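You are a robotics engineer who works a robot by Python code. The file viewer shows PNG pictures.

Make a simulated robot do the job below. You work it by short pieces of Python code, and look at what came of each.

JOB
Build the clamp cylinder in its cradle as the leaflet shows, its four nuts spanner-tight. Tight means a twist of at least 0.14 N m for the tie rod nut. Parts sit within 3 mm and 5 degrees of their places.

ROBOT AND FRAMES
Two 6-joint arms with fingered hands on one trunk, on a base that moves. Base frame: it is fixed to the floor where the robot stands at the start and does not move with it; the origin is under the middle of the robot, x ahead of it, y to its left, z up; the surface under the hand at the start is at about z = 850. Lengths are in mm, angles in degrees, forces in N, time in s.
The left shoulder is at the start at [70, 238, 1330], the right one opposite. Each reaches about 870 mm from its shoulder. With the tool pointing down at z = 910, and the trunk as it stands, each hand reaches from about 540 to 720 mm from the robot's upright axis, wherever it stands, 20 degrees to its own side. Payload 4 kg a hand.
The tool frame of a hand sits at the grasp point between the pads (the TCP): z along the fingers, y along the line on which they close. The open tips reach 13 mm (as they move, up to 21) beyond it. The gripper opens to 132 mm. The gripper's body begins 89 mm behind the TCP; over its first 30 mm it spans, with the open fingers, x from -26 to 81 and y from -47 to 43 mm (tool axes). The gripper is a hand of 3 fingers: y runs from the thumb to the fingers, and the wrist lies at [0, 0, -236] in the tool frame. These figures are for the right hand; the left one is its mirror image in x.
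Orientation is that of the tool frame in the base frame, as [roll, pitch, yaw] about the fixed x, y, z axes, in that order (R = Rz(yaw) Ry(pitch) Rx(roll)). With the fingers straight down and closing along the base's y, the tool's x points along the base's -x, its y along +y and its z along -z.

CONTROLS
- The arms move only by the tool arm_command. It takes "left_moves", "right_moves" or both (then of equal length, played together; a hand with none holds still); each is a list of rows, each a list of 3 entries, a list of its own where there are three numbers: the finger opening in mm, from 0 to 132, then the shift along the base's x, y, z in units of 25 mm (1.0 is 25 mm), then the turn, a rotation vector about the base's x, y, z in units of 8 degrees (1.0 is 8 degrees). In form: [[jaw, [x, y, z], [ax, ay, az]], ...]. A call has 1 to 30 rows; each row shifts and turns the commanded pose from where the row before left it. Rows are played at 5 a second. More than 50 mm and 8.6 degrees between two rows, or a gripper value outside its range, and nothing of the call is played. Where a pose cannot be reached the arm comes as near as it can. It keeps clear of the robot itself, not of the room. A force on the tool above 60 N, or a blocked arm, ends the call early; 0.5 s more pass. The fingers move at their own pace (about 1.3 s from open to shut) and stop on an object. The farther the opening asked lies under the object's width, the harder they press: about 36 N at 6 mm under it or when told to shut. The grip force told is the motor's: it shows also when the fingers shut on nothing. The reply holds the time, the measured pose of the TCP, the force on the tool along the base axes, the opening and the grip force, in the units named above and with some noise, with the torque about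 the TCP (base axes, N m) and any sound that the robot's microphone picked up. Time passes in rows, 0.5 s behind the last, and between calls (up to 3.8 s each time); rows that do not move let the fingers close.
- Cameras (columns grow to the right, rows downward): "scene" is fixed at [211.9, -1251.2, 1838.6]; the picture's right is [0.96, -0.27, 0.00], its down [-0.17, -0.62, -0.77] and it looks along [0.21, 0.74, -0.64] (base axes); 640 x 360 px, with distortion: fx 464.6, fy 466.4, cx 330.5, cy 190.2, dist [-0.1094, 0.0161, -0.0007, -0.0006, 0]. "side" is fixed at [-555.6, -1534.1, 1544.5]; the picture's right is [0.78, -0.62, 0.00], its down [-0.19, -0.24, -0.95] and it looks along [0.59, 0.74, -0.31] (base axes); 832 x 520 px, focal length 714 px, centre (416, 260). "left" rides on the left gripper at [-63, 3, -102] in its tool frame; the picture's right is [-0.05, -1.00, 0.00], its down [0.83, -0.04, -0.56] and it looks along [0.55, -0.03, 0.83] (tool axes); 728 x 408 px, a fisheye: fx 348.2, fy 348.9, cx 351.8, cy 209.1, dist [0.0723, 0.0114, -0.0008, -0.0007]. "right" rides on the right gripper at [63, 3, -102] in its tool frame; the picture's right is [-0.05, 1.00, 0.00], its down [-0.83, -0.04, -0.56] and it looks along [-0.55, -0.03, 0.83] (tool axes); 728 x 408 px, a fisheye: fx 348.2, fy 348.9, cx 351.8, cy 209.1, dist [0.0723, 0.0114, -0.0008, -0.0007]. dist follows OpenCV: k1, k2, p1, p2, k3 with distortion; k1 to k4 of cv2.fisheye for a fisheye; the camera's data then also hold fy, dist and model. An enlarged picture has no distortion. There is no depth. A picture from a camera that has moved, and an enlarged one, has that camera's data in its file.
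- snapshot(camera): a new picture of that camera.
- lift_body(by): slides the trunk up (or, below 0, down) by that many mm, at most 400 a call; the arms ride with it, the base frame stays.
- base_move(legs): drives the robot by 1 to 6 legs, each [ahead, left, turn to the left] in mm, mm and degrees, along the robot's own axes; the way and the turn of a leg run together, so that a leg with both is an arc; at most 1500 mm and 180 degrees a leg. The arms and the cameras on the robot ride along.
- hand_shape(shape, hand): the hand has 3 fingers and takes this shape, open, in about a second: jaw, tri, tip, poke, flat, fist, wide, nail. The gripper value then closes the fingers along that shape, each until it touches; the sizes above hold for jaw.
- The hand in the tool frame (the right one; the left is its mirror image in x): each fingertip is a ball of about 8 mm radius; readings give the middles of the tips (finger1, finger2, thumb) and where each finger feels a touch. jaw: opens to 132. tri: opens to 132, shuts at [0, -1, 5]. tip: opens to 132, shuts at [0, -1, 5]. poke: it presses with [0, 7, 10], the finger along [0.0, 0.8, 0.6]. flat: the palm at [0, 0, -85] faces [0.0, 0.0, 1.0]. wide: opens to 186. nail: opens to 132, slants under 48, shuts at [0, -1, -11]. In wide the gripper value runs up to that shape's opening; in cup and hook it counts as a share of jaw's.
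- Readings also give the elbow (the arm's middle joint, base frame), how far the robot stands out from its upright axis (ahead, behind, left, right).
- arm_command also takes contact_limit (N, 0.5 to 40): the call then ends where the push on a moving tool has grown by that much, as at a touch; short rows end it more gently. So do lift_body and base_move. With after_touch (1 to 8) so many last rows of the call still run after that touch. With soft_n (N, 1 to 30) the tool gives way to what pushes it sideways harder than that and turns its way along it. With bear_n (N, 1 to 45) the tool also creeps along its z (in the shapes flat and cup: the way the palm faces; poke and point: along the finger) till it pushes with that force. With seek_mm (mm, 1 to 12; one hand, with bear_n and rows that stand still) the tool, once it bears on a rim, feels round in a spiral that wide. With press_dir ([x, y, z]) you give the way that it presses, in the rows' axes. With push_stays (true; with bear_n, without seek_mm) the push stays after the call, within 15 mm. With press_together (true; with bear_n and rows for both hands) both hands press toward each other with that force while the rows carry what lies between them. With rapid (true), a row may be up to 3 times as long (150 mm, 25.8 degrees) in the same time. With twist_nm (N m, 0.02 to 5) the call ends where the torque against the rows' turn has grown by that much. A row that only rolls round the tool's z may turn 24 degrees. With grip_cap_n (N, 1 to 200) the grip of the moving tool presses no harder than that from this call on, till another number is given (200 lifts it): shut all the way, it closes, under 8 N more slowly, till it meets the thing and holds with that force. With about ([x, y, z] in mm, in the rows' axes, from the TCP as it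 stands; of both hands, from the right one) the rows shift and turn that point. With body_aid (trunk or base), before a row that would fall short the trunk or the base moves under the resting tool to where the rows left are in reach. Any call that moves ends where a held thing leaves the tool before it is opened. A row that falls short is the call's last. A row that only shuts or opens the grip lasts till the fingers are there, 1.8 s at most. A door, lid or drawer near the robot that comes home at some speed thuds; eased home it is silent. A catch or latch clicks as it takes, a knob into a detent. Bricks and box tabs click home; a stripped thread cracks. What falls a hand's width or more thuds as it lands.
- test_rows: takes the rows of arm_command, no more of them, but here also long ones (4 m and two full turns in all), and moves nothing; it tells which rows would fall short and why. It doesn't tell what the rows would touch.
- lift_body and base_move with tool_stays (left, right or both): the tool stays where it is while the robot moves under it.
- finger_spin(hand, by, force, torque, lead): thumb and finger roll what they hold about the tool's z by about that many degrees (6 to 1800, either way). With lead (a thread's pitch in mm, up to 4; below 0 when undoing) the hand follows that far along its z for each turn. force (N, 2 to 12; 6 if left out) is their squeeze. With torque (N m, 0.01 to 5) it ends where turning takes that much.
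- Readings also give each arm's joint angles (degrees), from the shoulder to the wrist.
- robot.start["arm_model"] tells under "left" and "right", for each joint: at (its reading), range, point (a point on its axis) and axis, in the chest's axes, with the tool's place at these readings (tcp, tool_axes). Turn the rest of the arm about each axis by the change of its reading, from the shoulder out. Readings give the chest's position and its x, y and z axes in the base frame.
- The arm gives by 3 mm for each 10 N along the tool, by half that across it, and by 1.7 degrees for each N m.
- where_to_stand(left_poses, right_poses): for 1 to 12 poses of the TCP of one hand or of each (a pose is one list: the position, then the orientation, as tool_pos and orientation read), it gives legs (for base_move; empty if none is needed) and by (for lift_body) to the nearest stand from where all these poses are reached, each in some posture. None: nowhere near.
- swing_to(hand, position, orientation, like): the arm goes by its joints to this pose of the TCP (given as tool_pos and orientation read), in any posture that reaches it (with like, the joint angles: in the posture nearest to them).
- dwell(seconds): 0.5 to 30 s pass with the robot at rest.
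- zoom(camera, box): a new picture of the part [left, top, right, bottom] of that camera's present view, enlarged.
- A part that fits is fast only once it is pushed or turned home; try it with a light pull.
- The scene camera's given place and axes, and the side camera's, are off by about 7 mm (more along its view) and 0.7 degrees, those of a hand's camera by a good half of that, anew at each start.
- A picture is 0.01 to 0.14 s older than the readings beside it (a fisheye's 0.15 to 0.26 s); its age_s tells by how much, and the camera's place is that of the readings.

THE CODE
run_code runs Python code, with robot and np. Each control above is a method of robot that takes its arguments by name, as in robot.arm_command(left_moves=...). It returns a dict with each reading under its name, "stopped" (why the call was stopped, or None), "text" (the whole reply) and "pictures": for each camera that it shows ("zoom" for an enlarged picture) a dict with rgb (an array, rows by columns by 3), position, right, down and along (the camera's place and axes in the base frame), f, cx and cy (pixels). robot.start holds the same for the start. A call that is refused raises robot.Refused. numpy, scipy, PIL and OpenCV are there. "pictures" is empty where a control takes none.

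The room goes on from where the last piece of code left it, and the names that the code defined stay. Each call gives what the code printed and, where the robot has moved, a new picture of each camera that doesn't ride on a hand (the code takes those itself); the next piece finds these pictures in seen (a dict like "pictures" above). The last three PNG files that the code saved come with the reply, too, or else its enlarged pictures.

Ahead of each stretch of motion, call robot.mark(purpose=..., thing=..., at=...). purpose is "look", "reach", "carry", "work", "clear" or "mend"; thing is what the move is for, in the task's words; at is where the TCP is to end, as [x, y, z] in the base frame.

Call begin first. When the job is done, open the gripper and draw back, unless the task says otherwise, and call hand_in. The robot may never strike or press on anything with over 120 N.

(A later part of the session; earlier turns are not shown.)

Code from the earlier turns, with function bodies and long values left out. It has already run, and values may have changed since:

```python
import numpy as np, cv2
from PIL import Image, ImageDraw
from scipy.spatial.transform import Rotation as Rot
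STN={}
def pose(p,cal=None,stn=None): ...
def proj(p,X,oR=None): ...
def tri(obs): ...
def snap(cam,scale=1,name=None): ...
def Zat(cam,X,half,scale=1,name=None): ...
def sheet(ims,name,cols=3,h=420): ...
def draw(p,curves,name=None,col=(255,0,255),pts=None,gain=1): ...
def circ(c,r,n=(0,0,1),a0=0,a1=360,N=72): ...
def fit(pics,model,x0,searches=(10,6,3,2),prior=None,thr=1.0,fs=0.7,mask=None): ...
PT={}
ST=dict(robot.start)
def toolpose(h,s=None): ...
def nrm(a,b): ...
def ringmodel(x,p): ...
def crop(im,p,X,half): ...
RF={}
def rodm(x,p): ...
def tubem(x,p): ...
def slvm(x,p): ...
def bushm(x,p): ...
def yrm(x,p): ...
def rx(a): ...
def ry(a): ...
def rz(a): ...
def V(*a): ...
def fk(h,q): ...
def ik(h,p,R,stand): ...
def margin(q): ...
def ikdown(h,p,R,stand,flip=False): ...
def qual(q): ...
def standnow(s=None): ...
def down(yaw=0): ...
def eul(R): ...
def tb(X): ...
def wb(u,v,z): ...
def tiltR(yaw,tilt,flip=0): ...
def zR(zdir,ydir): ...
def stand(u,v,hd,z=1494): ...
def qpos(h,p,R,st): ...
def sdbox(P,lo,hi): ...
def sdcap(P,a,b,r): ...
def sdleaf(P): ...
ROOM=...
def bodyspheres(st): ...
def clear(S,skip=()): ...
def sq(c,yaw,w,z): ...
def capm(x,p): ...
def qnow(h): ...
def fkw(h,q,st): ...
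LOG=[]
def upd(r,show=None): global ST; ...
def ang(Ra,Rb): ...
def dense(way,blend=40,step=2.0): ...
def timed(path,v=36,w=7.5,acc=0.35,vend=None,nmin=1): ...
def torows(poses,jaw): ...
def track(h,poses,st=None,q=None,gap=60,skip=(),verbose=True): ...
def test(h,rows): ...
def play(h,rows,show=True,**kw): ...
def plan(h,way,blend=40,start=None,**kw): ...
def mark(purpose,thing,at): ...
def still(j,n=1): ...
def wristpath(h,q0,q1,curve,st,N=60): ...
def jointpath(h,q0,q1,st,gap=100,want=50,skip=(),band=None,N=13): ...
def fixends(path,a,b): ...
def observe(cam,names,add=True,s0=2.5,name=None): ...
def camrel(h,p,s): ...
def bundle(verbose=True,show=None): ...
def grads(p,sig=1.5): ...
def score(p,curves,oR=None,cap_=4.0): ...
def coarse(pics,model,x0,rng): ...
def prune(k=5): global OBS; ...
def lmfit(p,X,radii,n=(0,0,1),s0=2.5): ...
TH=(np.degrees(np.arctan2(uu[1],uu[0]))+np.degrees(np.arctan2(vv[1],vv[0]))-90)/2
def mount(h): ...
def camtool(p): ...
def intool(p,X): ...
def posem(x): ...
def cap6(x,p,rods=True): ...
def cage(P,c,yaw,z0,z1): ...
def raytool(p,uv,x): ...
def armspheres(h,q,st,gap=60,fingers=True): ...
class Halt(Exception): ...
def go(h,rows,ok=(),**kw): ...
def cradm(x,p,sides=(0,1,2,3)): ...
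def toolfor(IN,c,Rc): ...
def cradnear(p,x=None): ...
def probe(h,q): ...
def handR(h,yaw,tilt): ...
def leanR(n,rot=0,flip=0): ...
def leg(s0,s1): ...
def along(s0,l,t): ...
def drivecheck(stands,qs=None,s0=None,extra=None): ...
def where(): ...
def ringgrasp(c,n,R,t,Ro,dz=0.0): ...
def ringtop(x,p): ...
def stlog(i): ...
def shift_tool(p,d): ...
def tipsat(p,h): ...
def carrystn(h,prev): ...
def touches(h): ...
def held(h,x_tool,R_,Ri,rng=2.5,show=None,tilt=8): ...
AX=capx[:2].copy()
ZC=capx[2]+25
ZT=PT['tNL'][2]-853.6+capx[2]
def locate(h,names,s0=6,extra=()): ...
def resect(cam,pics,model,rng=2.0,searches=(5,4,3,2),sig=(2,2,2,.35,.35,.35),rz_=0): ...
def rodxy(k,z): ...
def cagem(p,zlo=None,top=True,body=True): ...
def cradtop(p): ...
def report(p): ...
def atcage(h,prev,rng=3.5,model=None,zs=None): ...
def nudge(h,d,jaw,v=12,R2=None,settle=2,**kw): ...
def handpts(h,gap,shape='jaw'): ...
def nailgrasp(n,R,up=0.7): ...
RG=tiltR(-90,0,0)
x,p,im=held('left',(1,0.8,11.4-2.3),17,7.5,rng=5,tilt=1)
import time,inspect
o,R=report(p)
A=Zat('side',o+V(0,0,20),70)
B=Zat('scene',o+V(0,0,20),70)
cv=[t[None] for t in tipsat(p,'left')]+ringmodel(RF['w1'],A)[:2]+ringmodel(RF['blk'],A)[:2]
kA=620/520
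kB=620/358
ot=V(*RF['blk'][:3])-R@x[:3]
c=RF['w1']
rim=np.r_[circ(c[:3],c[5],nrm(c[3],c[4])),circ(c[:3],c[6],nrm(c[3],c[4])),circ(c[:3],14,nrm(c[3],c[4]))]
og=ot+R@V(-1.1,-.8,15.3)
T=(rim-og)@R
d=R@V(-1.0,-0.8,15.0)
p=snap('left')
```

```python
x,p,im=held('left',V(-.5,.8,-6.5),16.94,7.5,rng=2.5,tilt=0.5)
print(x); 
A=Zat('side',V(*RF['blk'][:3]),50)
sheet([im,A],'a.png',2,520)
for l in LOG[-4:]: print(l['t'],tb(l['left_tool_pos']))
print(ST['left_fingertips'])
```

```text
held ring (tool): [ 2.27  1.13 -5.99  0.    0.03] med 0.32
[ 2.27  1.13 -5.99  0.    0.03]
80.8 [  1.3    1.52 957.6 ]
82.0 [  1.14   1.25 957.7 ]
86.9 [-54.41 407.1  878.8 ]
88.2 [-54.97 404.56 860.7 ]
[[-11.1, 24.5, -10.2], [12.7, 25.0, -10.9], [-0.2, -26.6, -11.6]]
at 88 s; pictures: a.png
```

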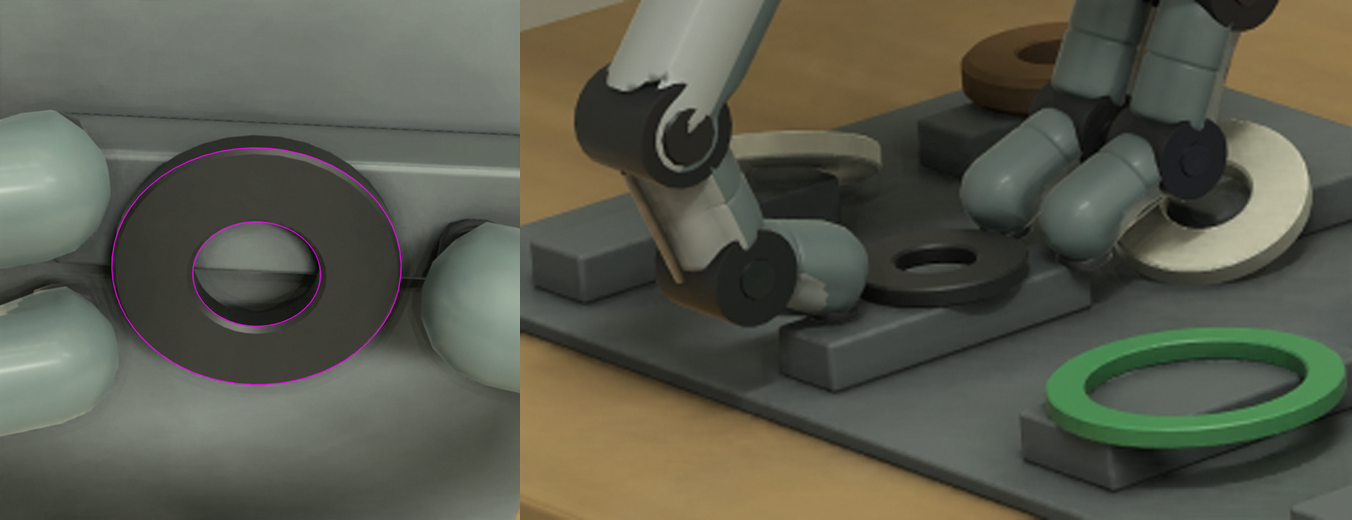

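```python
go('left',still(15,3),grip_cap_n=5)
print(ST['left_touch'],ST['left_fingertips'])
x,p,im=held('left',V(1.5,.8,-6),16.94,7.5,rng=2.5,tilt=3)
A=Zat('side',V(*RF['blk'][:3]),50)
sheet([im,A],'a.png',2,520)
```

```text
t=89.8 left tb=[-54.85 404.64 861.1 ] pos=[223.9, 220.5, 861.1] ori=[-179.7, 0.0, 102.5] F=[-0.1, 1.2, 0.1] T=[0.01, 0.0, 0.01] gap=24.3 grip=2.9 q=[-37.  52.  85.  56. -50.  54.]
   stopped: None | left_mean force: [0.12, -0.12, 0.42] | left_touch: [[-6.8, 13.1, -4.3], [7.0, 14.6, -3.2], [1.6, -16.9, -3.7]] | right_mean force: [0.09, -0.04, -0.03] | left joints allow a turn about the tool's z of: [220.0, -120.0]
[[-6.8, 13.1, -4.3], [7.0, 14.6, -3.2], [1.6, -16.9, -3.7]] [[-12.0, 18.3, -10.3], [12.8, 21.0, -11.2], [0.6, -24.0, -11.7]]
  held ring (tool): [ 2.37 -0.74 -5.95 -0.43 -0.64] med 0.37
at 90 s; pictures: scene, side, a.png
```

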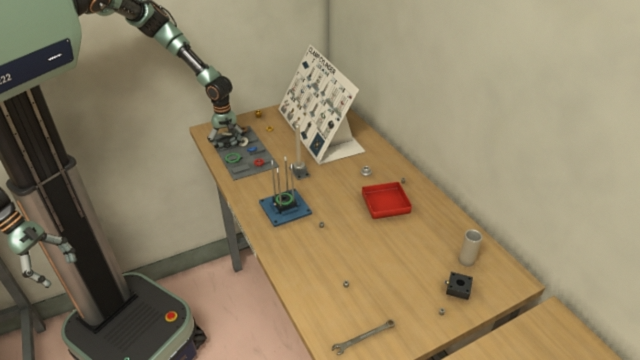

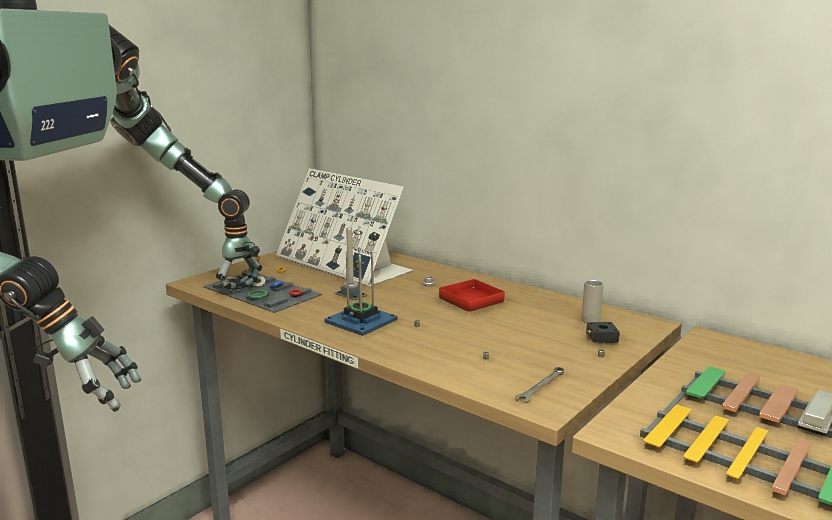

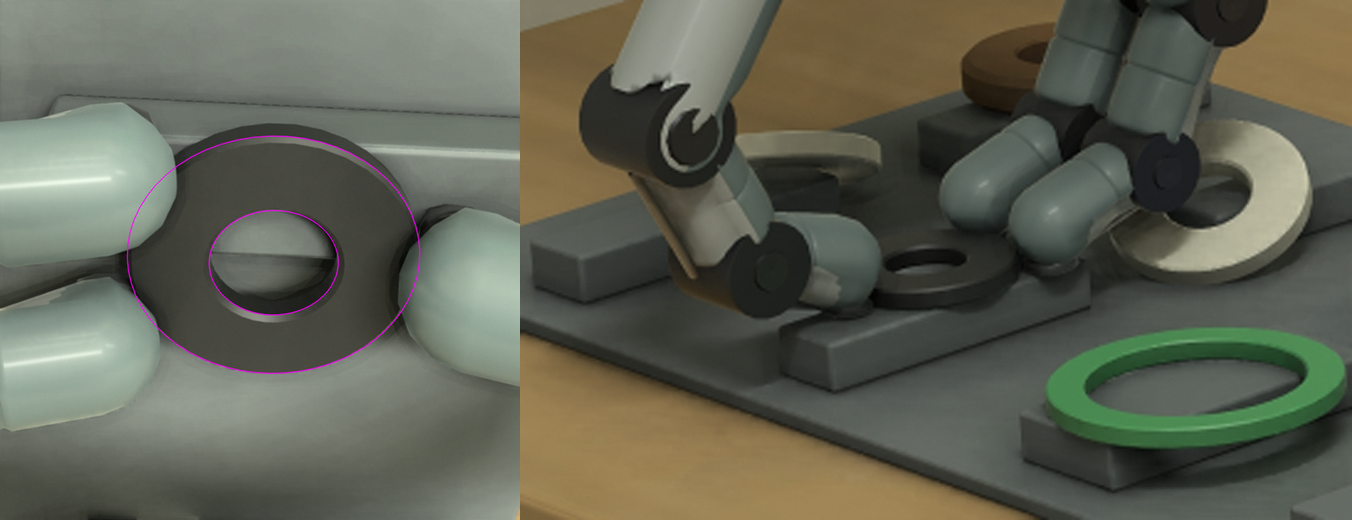

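```python
p0,R0=toolpose('left'); pprev=p
tgt=V(*AX,ZT+12)-RG@V(2.3,-.7,0)+rz(TH)@V(1.3,1.3,0)
ps=plan('left',[(p0+V(0,0,22),RG),(wb(-30,200,1075),RG),(tgt+V(0,0,18),RG),(tgt,RG)],blend=[12,70,16],v=30,acc=.22)
track('left',ps,gap=24,skip=('cap',)); print([round(q[0][2]) for q in ps]); print(ROOM.keys())
mark('carry','black bumper',tgt)
go('left',torows(ps,15)+still(15,2))
print(ST['left_touch'])
```

```text
21 rows; q min [ -42.   17.   66.   15. -107.   52.] max [ 34.  70. 107.  62. -48.  75.] end [  34.   17.   66.   15. -100.   52.] margin 7.7 max step 8.5 clear (16, 'cage/finger')
[861, 868, 882, 897, 914, 934, 954, 974, 994, 1014, 1034, 1051, 1063, 1070, 1072, 1071, 1070, 1069, 1068, 1067, 1056, 1049]
dict_keys(['table', 'table2', 'wallL', 'wallB', 'leaflet', 'rod', 'tube', 'tray', 'legL', 'legR', 'bench3', 'cage'])
t=95.2 left tb=[   5.79    0.52 1047.8 ] pos=[370.6, -160.9, 1047.8] ori=[179.9, 0.2, 102.5] F=[-1.0, 0.3, -1.5] T=[0.03, 0.0, -0.01] gap=23.3 grip=3.5 q=[  33.   18.   67.   15. -101.   52.]
   stopped: None | left_mean force: [0.01, -0.2, -0.19] | left_touch: [[-7.8, 13.0, -3.2], [6.2, 15.9, -2.5], [0.7, -17.2, -2.4]] | right_mean force: [-0.15, 0.01, -0.03] | left joints allow a turn about the tool's z of: [220.0, -120.0]
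[[-7.8, 13.0, -3.2], [6.2, 15.9, -2.5], [0.7, -17.2, -2.4]]
at 95 s; pictures: scene, side
```

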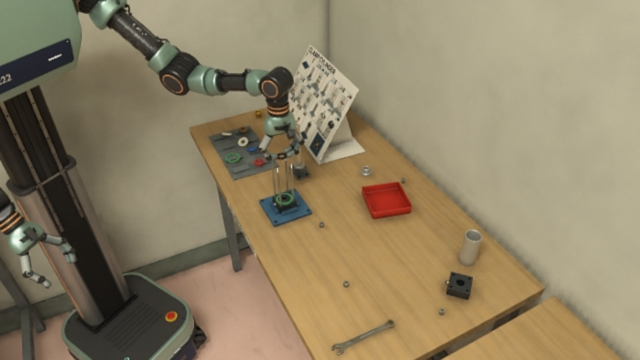

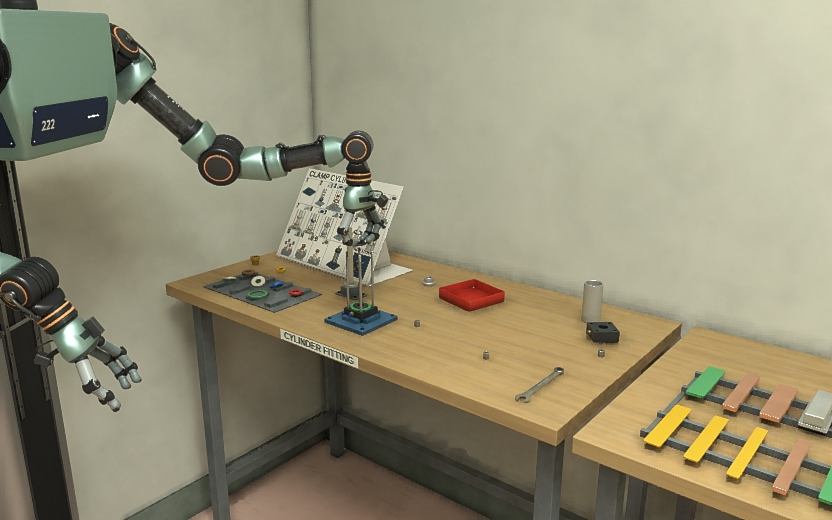

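```python
pics=atcage('left',pprev,rng=4)
x,p,im=held('left',V(1.5,0,-5),16.94,7.5,rng=2.5,tilt=4)
o,R=camtool(p); c=o+R@x[:3]; print('bumper tb',tb(c),'axis',tb(V(*AX,0)),'n',rz(-TH)@R@nrm(x[3],x[4]))
A=Zat('side',V(*AX,ZT+8),45); B=Zat('scene',V(*AX,ZT+8),45)
mm=lambda y,p:[circ(y[:3],16.94,nrm(y[3],y[4])),circ(y[:3],7.5,nrm(y[3],y[4]))]
sheet([draw(q,cagem(q)) for q in pics]+[im]+[draw(q,cagem(q)+mm(np.r_[c,0,0],q)) for q in(A,B)],'a.png',3,480)
```

```text
station [ 3.47  1.56 -1.54 -0.14  0.23 -0.13] med 0.85
  held ring (tool): [ 2.25 -0.4  -5.8  -0.09 -4.35] med 0.43
bumper tb [   2.61    2.92 1055.13] axis [0.01 0.57 0.  ] n [-0.   -0.08 -1.  ]
at 95 s; pictures: a.png
```

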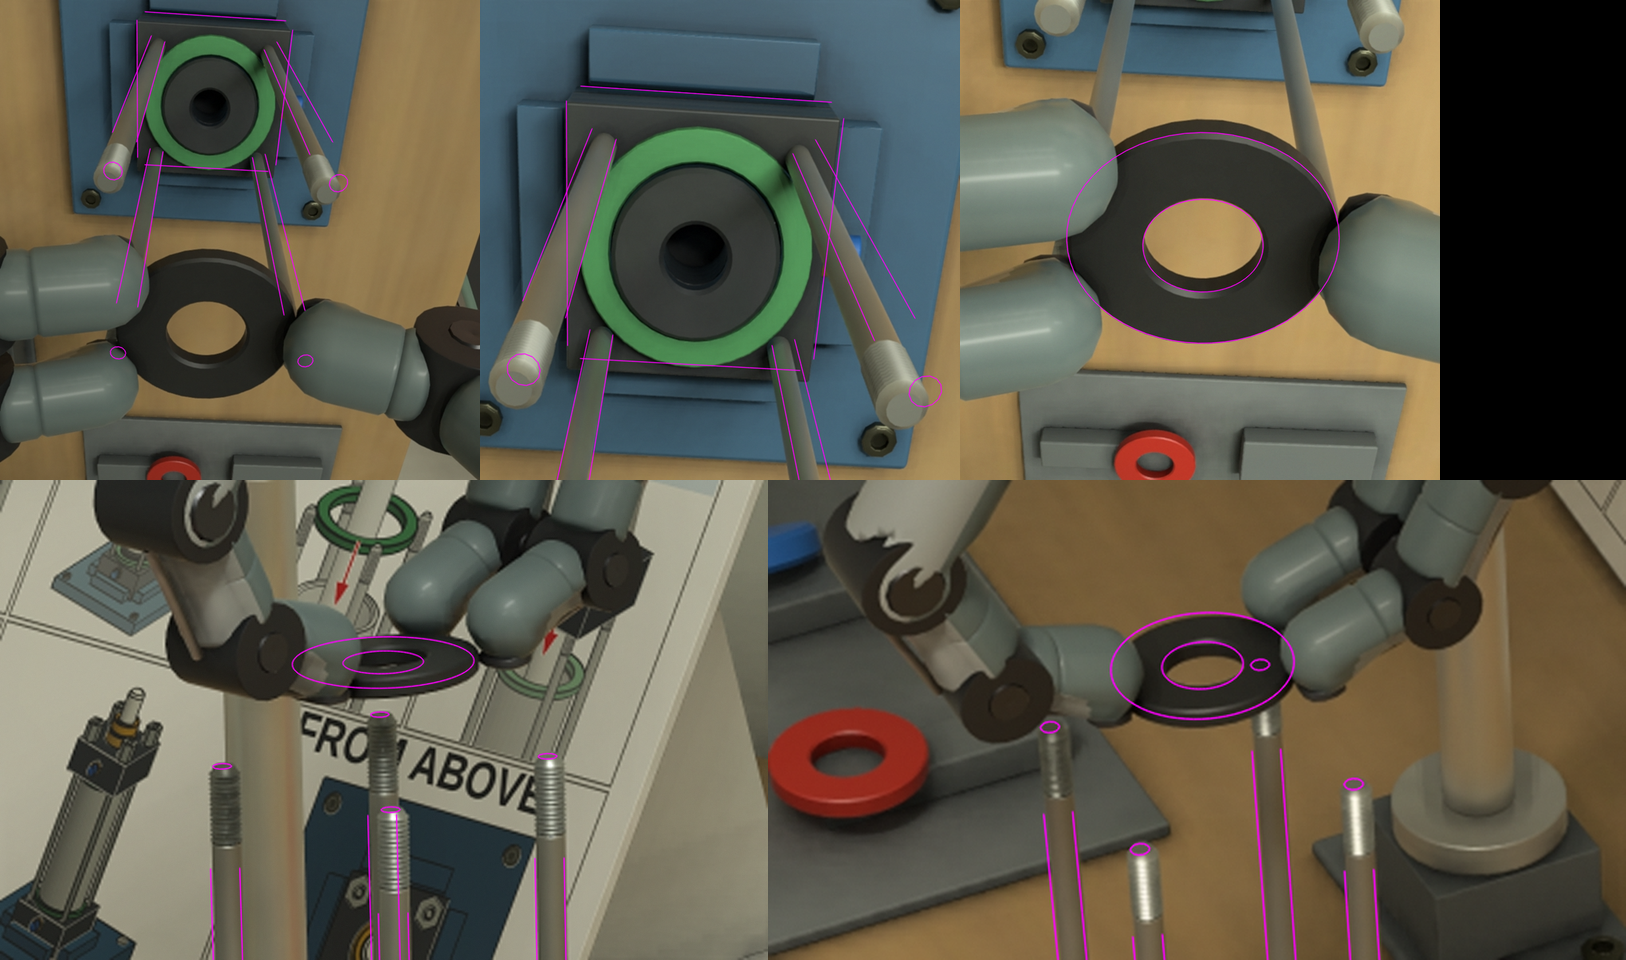

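```python
def score2(p,X,T,oR,sig):
    key='_g%g'%sig
    if p.get(key) is None:
        g=cv2.GaussianBlur(np.sqrt(p['rgb'].astype(np.float32)+4)*16,(0,0),sig); p[key]=(cv2.Sobel(g,-1,1,0)/8*sig,cv2.Sobel(g,-1,0,1)/8*sig)
    gx,gy=p[key]; uv=proj(p,X,oR); t=proj(p,X+T,oR)-uv; t/=np.linalg.norm(t,axis=1)[:,None]+1e-9
    u=(uv-.5).astype(np.float32); a=cv2.remap(gx,u[:,:1].copy(),u[:,1:].copy(),cv2.INTER_LINEAR)[:,0]; b=cv2.remap(gy,u[:,:1].copy(),u[:,1:].copy(),cv2.INTER_LINEAR)[:,0]
    return float(np.minimum(np.linalg.norm(-a*t[:,1:]+b*t[:,:1],axis=1),8).mean())
def flat(cv):
    X=np.concatenate(cv); T=np.concatenate([np.gradient(c,axis=0) for c in cv]); return X,T/np.linalg.norm(T,axis=1)[:,None]*.1
def resect2(cam,pics,model,rng=5,zr=4,sig=(3,3,3,.3,.3,.3),keep=False):
    key=(cam,pics[0]['st']); s=STN.get(key,np.zeros(6)).copy() if keep else np.zeros(6); F=[flat(model(p)) for p in pics]
    def sc(s,sg): return sum(score2(p,*f,pose(p,None,{key:s}),sg) for p,f in zip(pics,F))
    C=[(sc(s+V(a,b,c,0,0,0),3),a,b,c) for a in np.arange(-rng,rng+.01,.8) for b in np.arange(-rng,rng+.01,.8) for c in np.arange(-zr,zr+.01,2)]
    C.sort(reverse=True); out=[]
    D=np.r_[np.eye(6)*V(1,1,2,.3,.3,.5),[V(1,0,0,0,-.5,0),V(0,1,0,.5,0,0),V(1,0,0,0,-.25,0),V(0,1,0,.25,0,0)]]
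    for _,a,b,c in C[:6]:
        t=s+V(a,b,c,0,0,0)
        for sg,k in((3,.5),(1.5,.25),(1.5,.1)):
            b_=sc(t,sg)
            for it in range(20):
                cand=[t+e*k*d for d in D for e in(1,-1)]; v=[sc(c,sg) for c in cand]
                if max(v)<=b_: break
                b_=max(v); t=cand[int(np.argmax(v))]
        out.append((b_,t))
    STN[key]=max(out,key=lambda o:o[0])[1]
    resect(cam,pics,model,rng=0,searches=(3,2,2),sig=sig)
def cage0(p): return cagem(p)+[circ(V(*AX,ZC+3.2),26.5,N=60),circ(V(*AX,ZC+5.6),7.2,N=24)]+[circ(PT[k],4.2,N=16) for k in('cNL','cNR','cFL','cFR')]
t0=time.time(); resect2('left',pics,cage0); print(time.time()-t0)
o,R=report(p); c=o+R@x[:3]; print('bumper tb',tb(c),'axis',tb(V(*AX,0)),'n',rz(-TH)@R@nrm(x[3],x[4]))
y,inf=fit([A,B],mm,np.r_[c,0,0],searches=(6,4,3,2),prior=[3,3,3,5,5]); print('fixed cams',tb(y[:3]),y[3:])
sheet([draw(q,cage0(q)) for q in pics]+[draw(q,cagem(q)+mm(np.r_[c,0,0],q)) for q in(A,B)],'a.png',2,520)
```

```text
station [ 6.01  0.16 -4.44 -0.   -0.2  -0.26] med 0.56
2.3593318462371826
  tool by camera tb [   1.53   -2.42 1050.83] [179.74   0.14  90.12] reading tb [   5.79    0.52 1047.8 ]
bumper tb [   1.09   -0.16 1056.62] axis [0.01 0.57 0.  ] n [ 0.01 -0.08 -1.  ]
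fixed cams [   2.46    1.84 1056.01] [-3.98 -1.72]
at 95 s; pictures: a.png
```

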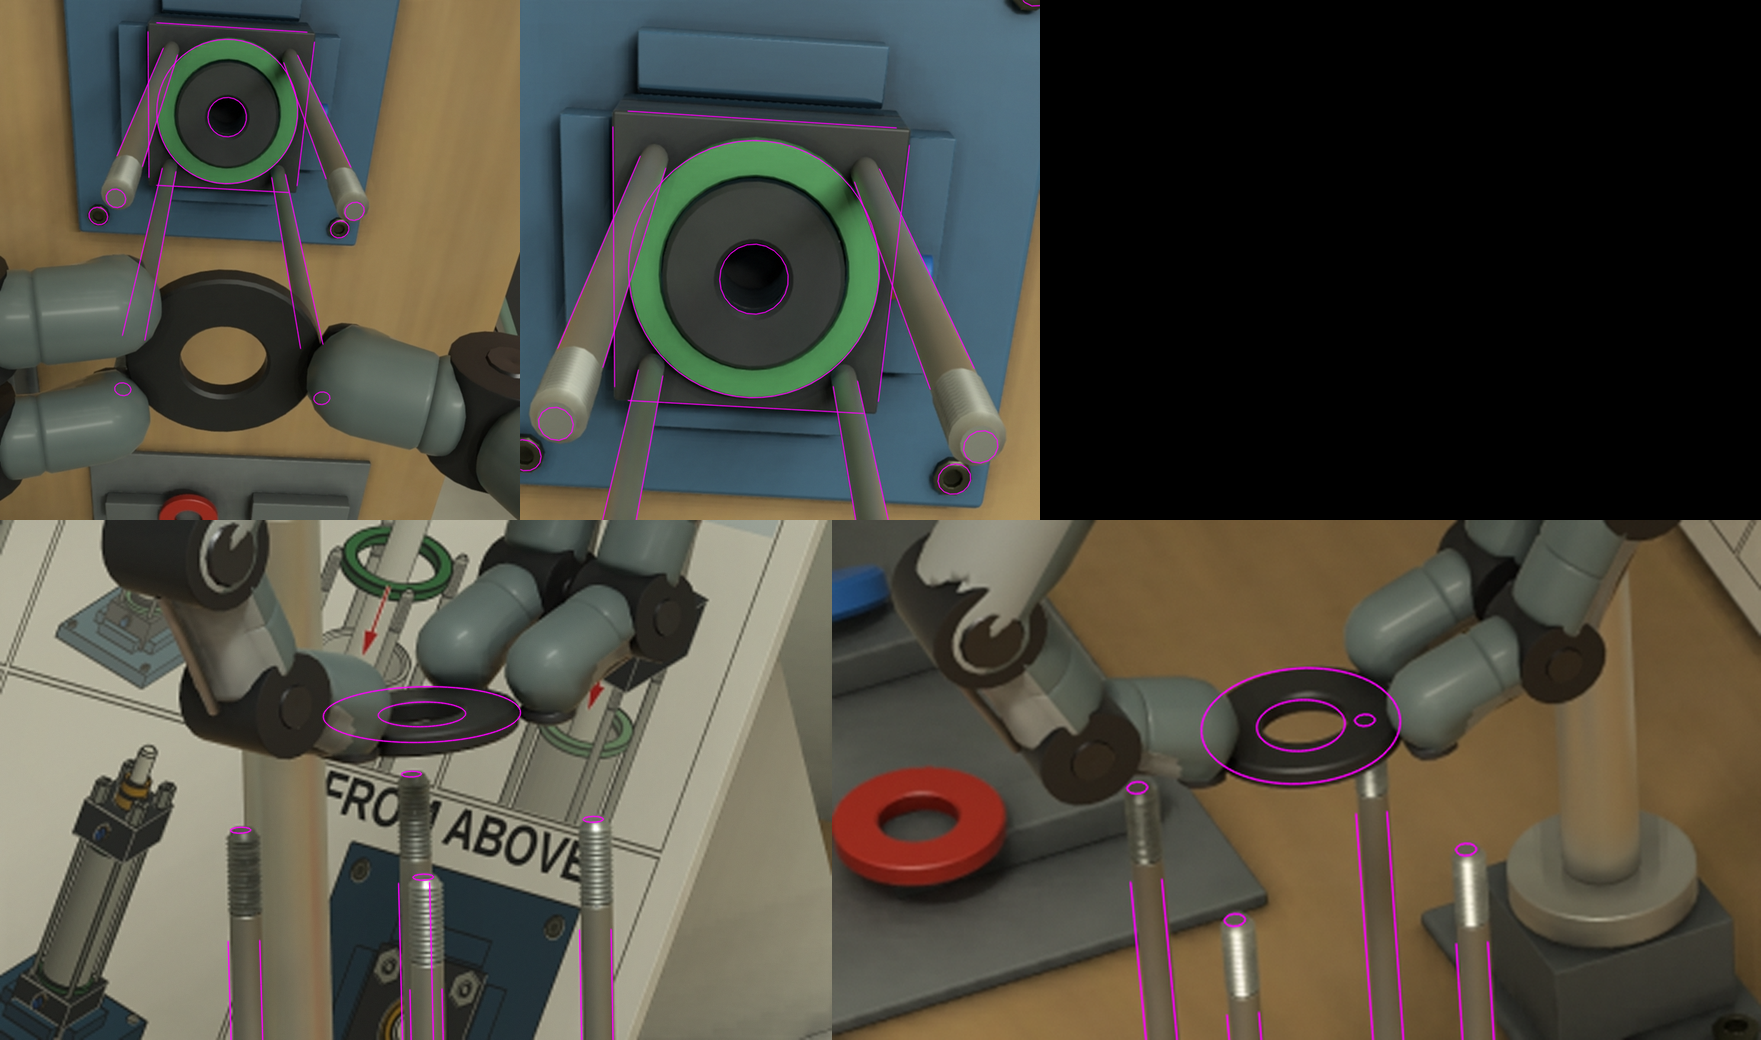

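```python
dR=Rot.from_rotvec(rz(TH)@V(4.2,0.5,0),degrees=True).as_matrix()
cn=wb(1.3,0.1,1056.5); want=V(*AX,1042.0)
on=dR@(o-c)+want; d=on-(o+cn-c)
print(d,rz(-TH)@d)
p0,R0=toolpose('left'); mark('carry','black bumper',p0+d)
ps=timed(dense([(p0,R0),(p0+d,dR@R0)]),v=6,w=2)
go('left',torows(ps,15)+still(15,2)); print(ST['left_touch'])
def cagepics(h,zs=None,halfs=(75,42)):
    return [Zat(h,V(*AX,z),hf) for z,hf in zip(zs or (ZT-40,ZC+20),halfs)]
pprev=p; snap('left'); carrystn('left',pprev); pics=cagepics('left'); resect2('left',pics,cage0,rng=2.4,zr=2,keep=True)
x,p,im=held('left',x[:3],16.94,7.5,rng=1.5,tilt=6)
o,R=report(p); c=o+R@x[:3]; print('bumper tb',tb(c),'n',rz(-TH)@R@nrm(x[3],x[4]))
A=Zat('side',V(*AX,ZT+4),40); B=Zat('scene',V(*AX,ZT+4),40)
y,inf=fit([A,B],mm,np.r_[c,0,0],searches=(6,4,3,2),prior=[3,3,3,5,5]); print('fixed cams',tb(y[:3]),y[3:])
sheet([draw(q,cage0(q)) for q in pics]+[draw(q,cagem(q)+mm(np.r_[c,0,0],q)) for q in(A,B)],'a.png',2,520)
```

```text
[ -1.5    0.59 -14.65] [ -1.34   0.9  -14.65]
t=96.7 left tb=[   1.06    1.37 1035.1 ] pos=[365.8, -161.1, 1035.1] ori=[-179.7, -3.9, 102.4] F=[0.1, 0.3, -0.1] T=[-0.02, 0.0, 0.0] gap=23.3 grip=3.1 q=[  36.   16.   61.   11. -101.   52.]
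   stopped: None | left_mean force: [-0.47, -0.2, 0.11] | left_touch: [[-7.3, 13.1, -3.9], [7.3, 15.7, -3.3], [1.7, -17.1, -3.5]] | right_mean force: [-0.08, -0.19, -0.57] | left joints allow a turn about the tool's z of: [220.0, -120.0]
[[-7.3, 13.1, -3.9], [7.3, 15.7, -3.3], [1.7, -17.1, -3.5]]
  station [ 4.48  0.58 -4.49  0.13 -0.11 -0.27] med 0.44
  held ring (tool): [ 2.33 -0.4  -5.67 -0.13 -4.49] med 0.47
  tool by camera tb [  -0.8     0.05 1038.77] [-179.8    -3.84   90.1 ] reading tb [   1.06    1.37 1035.1 ]
bumper tb [  -1.18    1.99 1044.58] n [-0.   -0.01 -1.  ]
fixed cams [  -0.82    2.19 1044.06] [-0.19 -0.57]
at 97 s; pictures: scene, side, a.png
```

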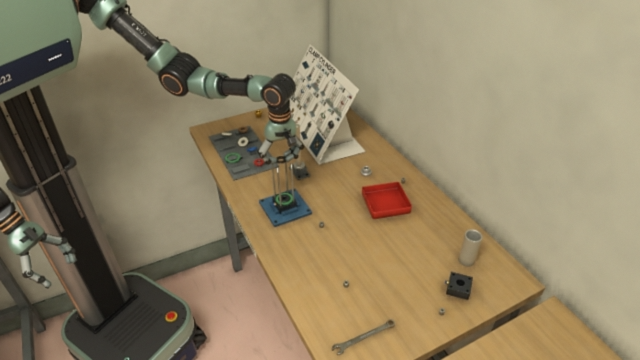

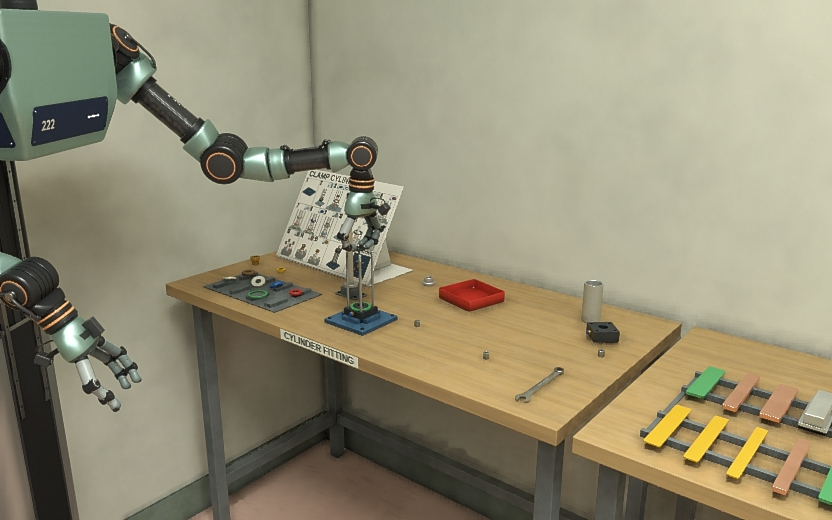

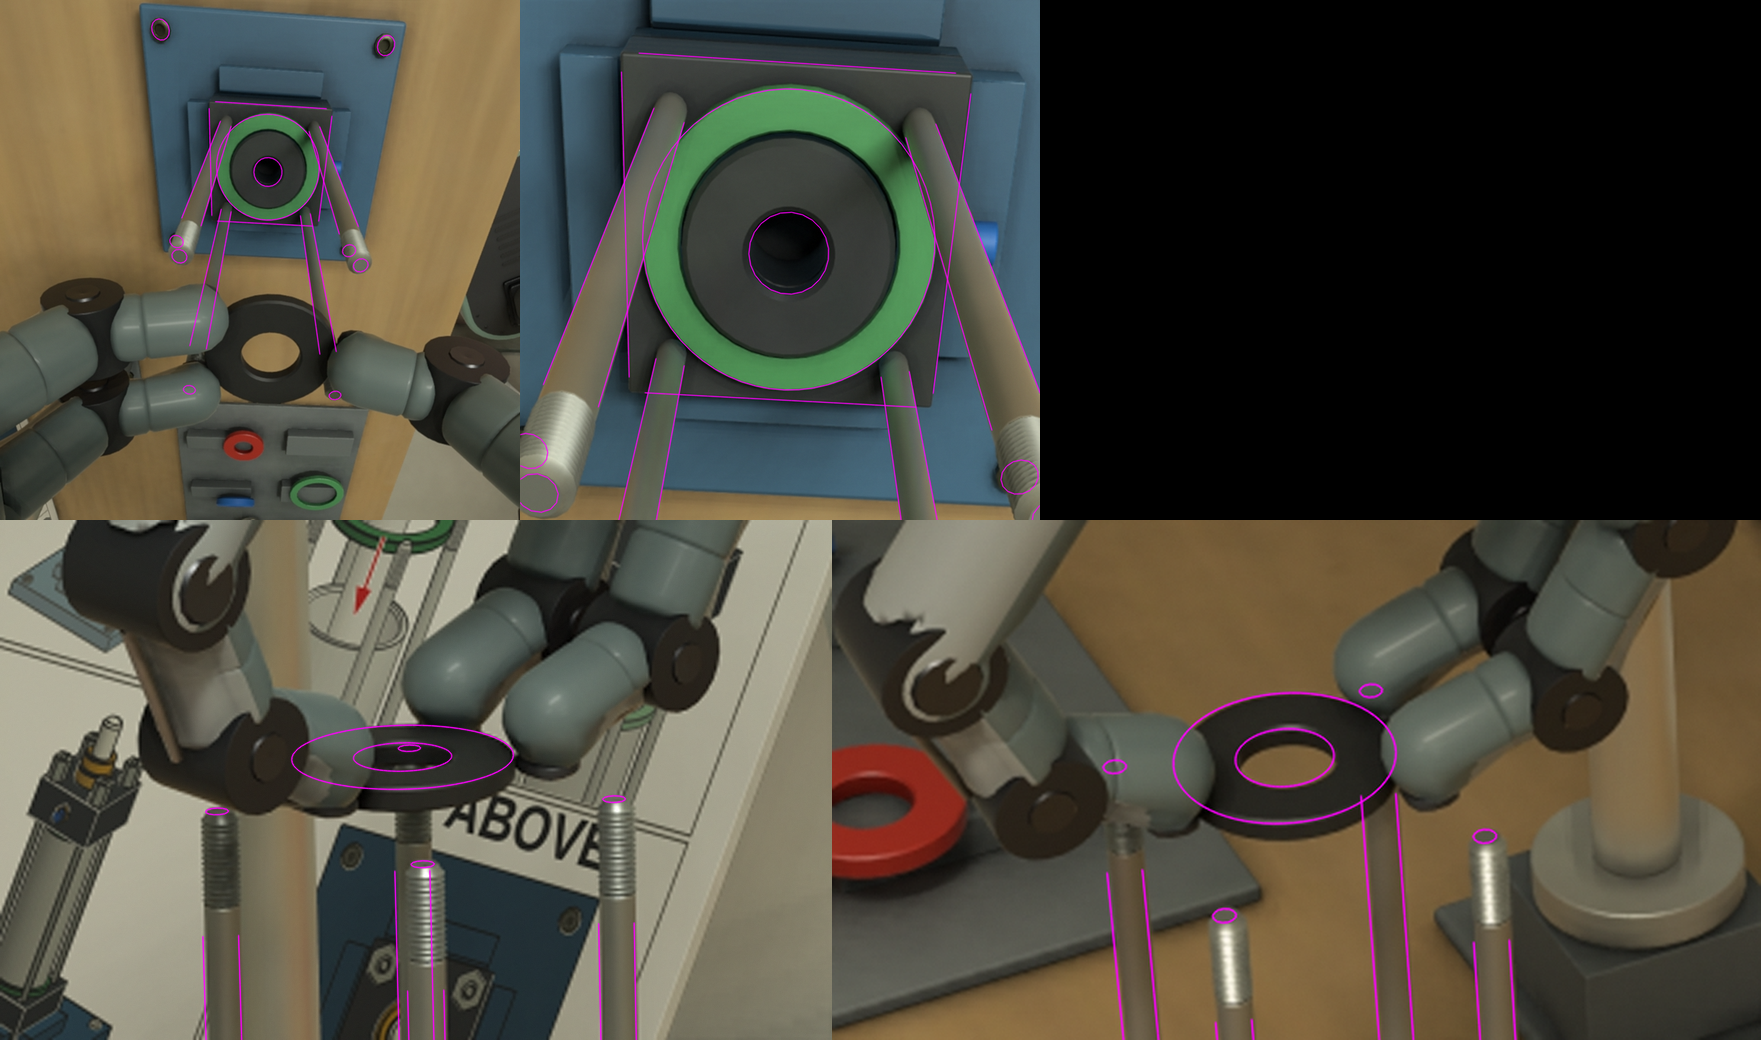

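```python
def meas_ring(h,xt,R_,Ri,model,tilt=6,zs=None,halfs=(75,42),fixed=True,rng=2.4,name='a.png'):
    global p,x,o,R,c,pics
    pprev=p; snap(h); carrystn(h,pprev); pics=cagepics(h,zs,halfs); resect2(h,pics,model,rng=rng,zr=2,keep=True)
    x,p,im=held(h,xt,R_,Ri,rng=1.5,tilt=tilt)
    o,R=report(p); c=o+R@x[:3]; n=-R@nrm(x[3],x[4]); print('  ring - axis (u,v), z',tb(c)-tb(V(*AX,0)),'n',rz(-TH)@n)
    ims=[draw(q,model(q)) for q in pics]+[im]
    if fixed:
        A=Zat('side',c,40); B=Zat('scene',c,40); m2=lambda y,p:[circ(y[:3],R_,nrm(y[3],y[4])),circ(y[:3],Ri,nrm(y[3],y[4]))]
        y0=np.r_[c,np.degrees(-n[1]),np.degrees(n[0])]
        y,inf=fit([A,B],m2,y0,searches=(6,4,3,2),prior=[3,3,3,5,5]); print('  fixed cams',tb(y[:3])-tb(V(*AX,0)),y[3:]); ims+=[draw(q,model(q)+m2(y,q)) for q in(A,B)]
    sheet(ims,name,3,440)
nudge('left',rz(TH)@V(.65,-.9,-3),15,v=3)
meas_ring('left',x[:3],16.94,7.5,cage0)
```

```text
t=97.8 left tb=[   2.54    0.63 1033.2 ] pos=[367.4, -161.5, 1033.2] ori=[-179.7, -3.9, 102.4] F=[-1.3, -0.3, -0.4] T=[-0.04, 0.01, 0.02] gap=23.2 grip=3.5 q=[  36.   16.   60.   10. -100.   51.]
   stopped: None | left_mean force: [0.22, -0.19, 0.05] | left_touch: [[-7.2, 12.9, -3.7], [6.5, 14.8, -1.8], [1.3, -17.3, -2.9]] | right_mean force: [0.06, -0.34, -0.14] | left joints allow a turn about the tool's z of: [220.0, -120.0]
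  station [ 4.22  1.75 -3.55  0.12  0.   -0.17] med 0.44
  held ring (tool): [ 2.59 -0.45 -5.24 -0.46 -4.27] med 0.46
  tool by camera tb [   0.58   -1.02 1036.15] [-179.81   -3.85   90.08] reading tb [   2.54    0.63 1033.2 ]
  ring - axis (u,v), z [   0.13    0.64 1041.55] n [-0.    0.01  1.  ]
  fixed cams [   0.21    0.42 1041.62] [-0.41 -0.5 ]
at 98 s; pictures: scene, side, a.png
```

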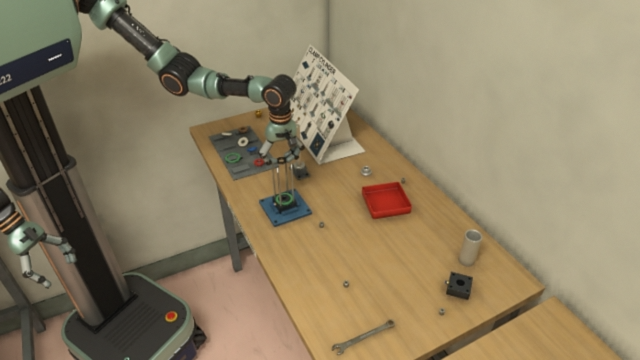

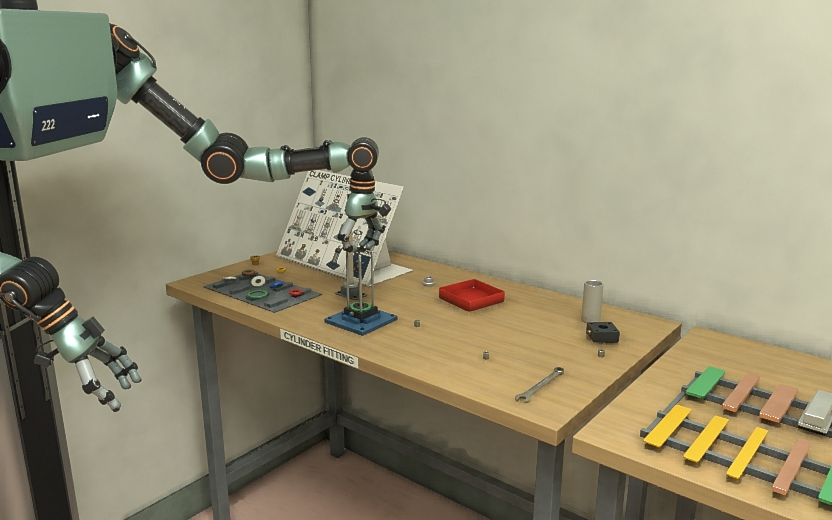

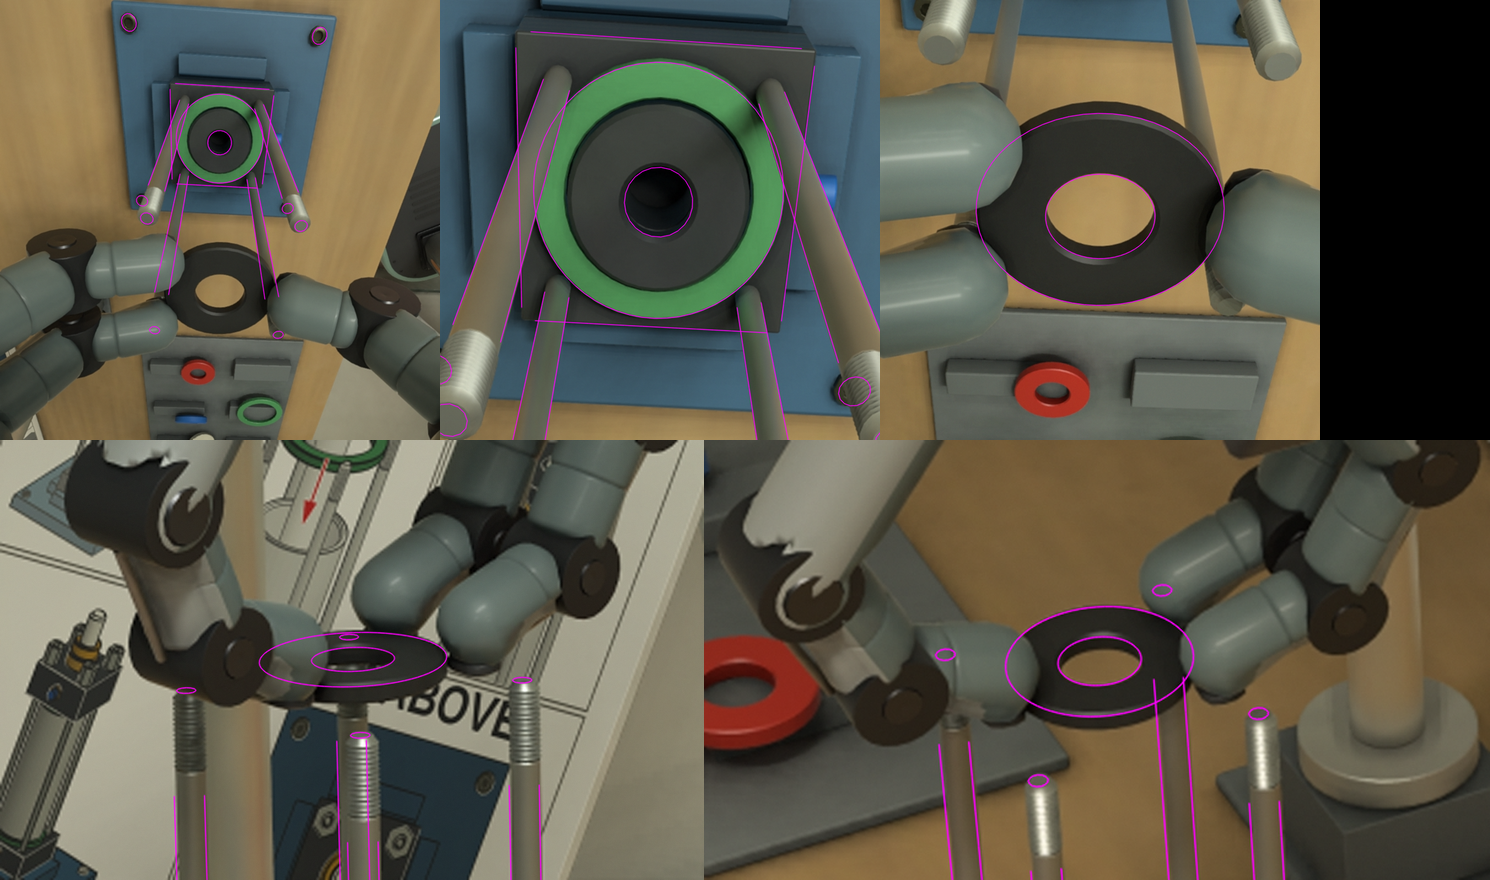

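```python
mark('clear','black bumper',toolpose('left')[0])
go('left',still(27,3))
pprev=p; snap('left'); carrystn('left',pprev); pics=cagepics('left',(ZT-40,ZC+8),(75,36)); resect2('left',pics,cage0,rng=1.6,zr=2,keep=True); p=pics[0]
A=Zat('side',V(*AX,ZC+8),40); B=Zat('scene',V(*AX,ZC+8),40)
sheet(pics+[A,B],'a.png',2,520)
```

```text
t=98.8 left tb=[   2.46    0.75 1033.2 ] pos=[367.3, -161.4, 1033.2] ori=[-179.7, -3.9, 102.4] F=[-0.6, 0.1, 0.3] T=[0.01, -0.05, 0.0] gap=27.2 grip=0.1 q=[  36.   16.   60.   10. -100.   51.]
   stopped: None | left_mean force: [-0.21, 0.14, 0.02] | right_mean force: [-0.16, -0.03, -0.12] | left joints allow a turn about the tool's z of: [220.0, -120.0]
  station [ 4.24  1.08 -3.49 -0.03  0.03 -0.16] med 0.46
at 99 s; pictures: scene, side, a.png
```

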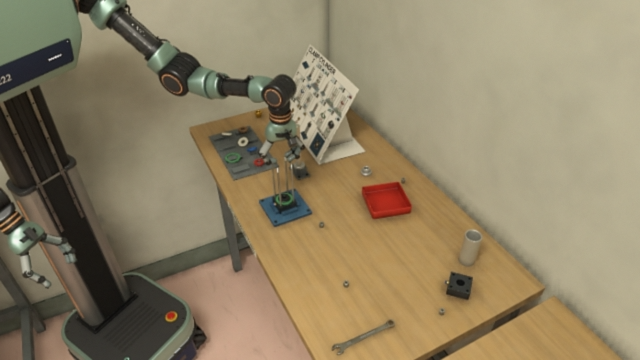

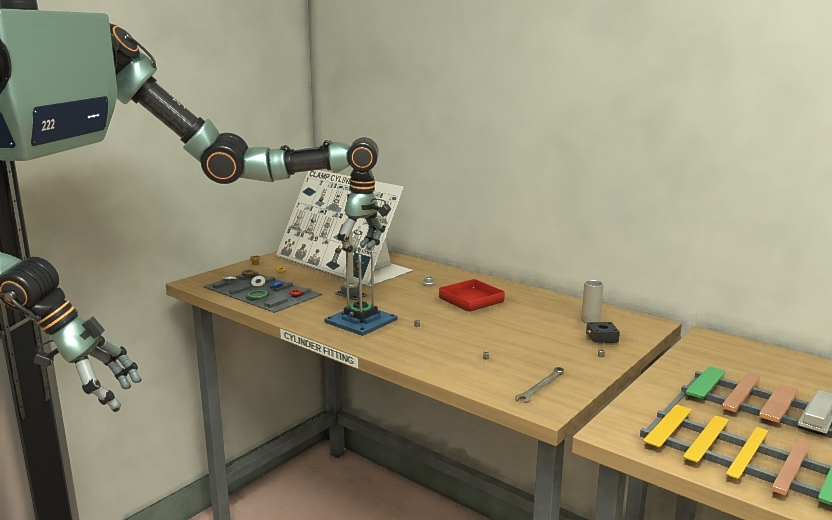

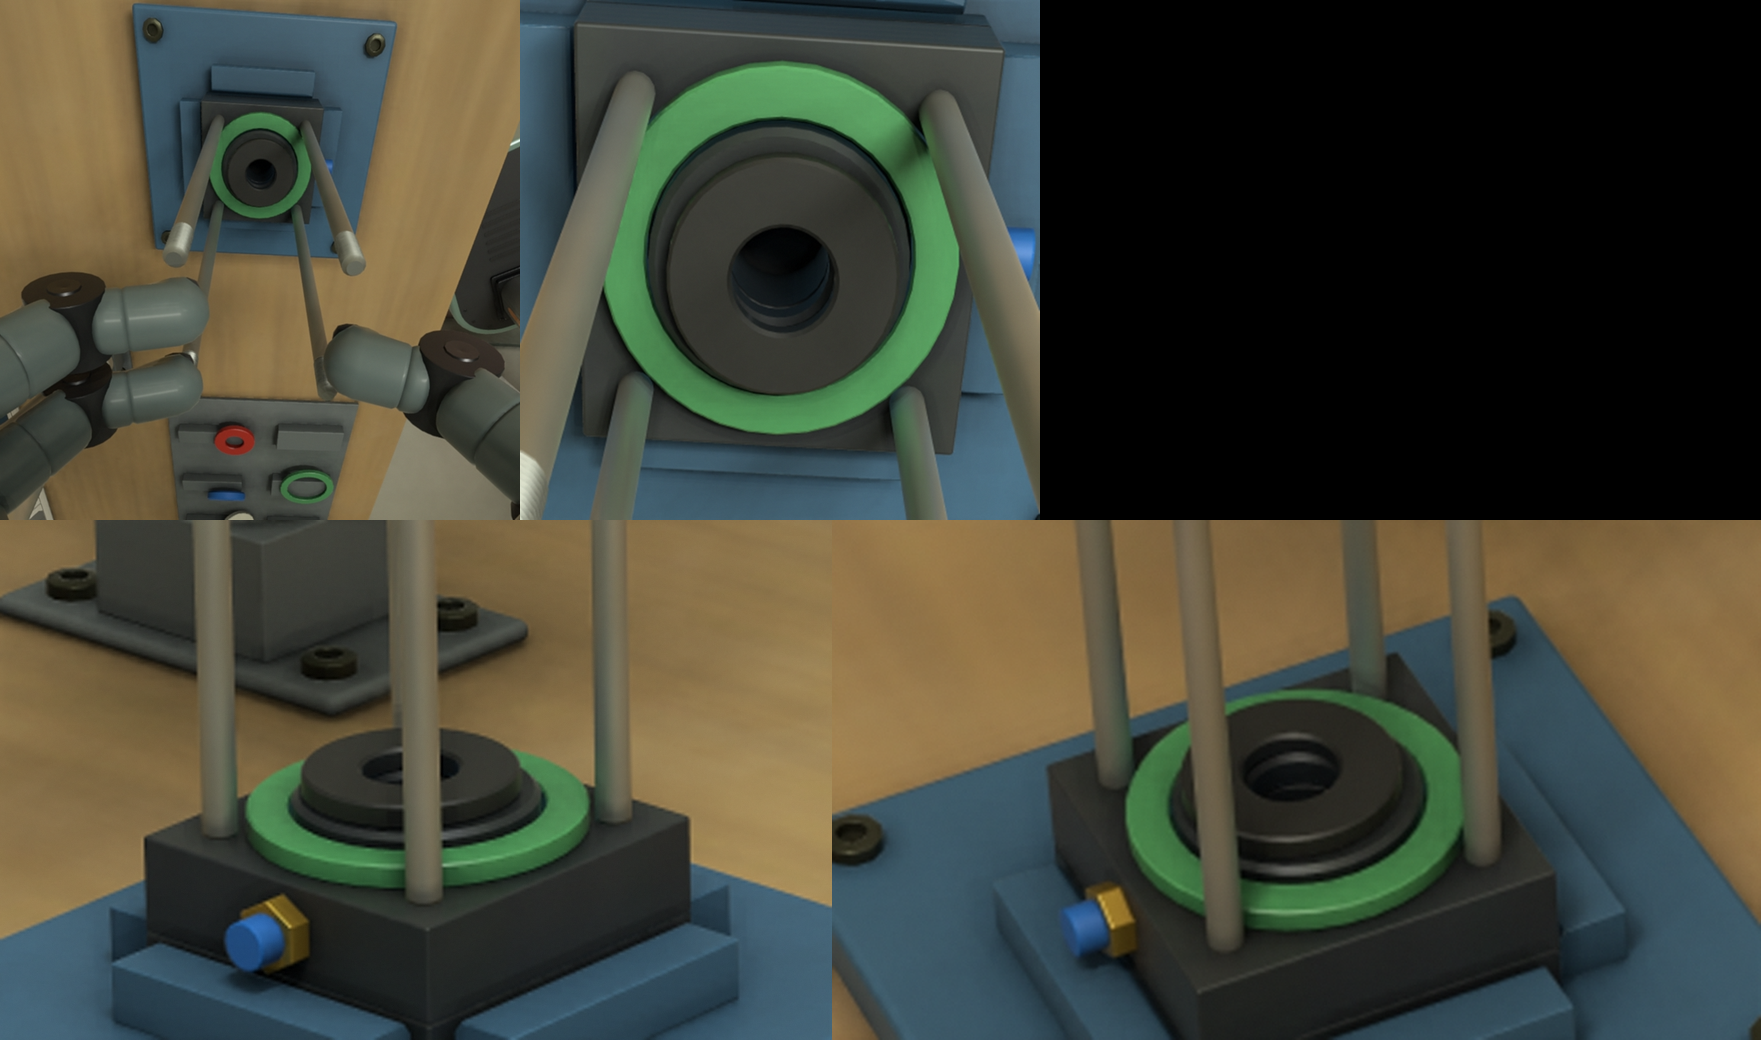

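```python
m2=lambda y,p:[circ(y[:3],16.94),circ(y[:3],7.5)]
y,inf=fit([pics[1],A,B],m2,V(*AX,ZC+8.8),searches=(8,5,3,2)); print(tb(y)-tb(V(*AX,0)),inf['med'])
RB=V(449.9,11.1,0)
A2=Zat('side',RB+V(0,0,885),45); B2=Zat('scene',RB+V(0,0,885),45); A3=Zat('side',RB+V(0,0,1030),45); B3=Zat('scene',RB+V(0,0,1030),45)
sheet([A2,B2,A3,B3],'a.png',2,520)
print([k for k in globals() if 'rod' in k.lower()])
```

```text
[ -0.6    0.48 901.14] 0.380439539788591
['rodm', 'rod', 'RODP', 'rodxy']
at 99 s; pictures: a.png
```

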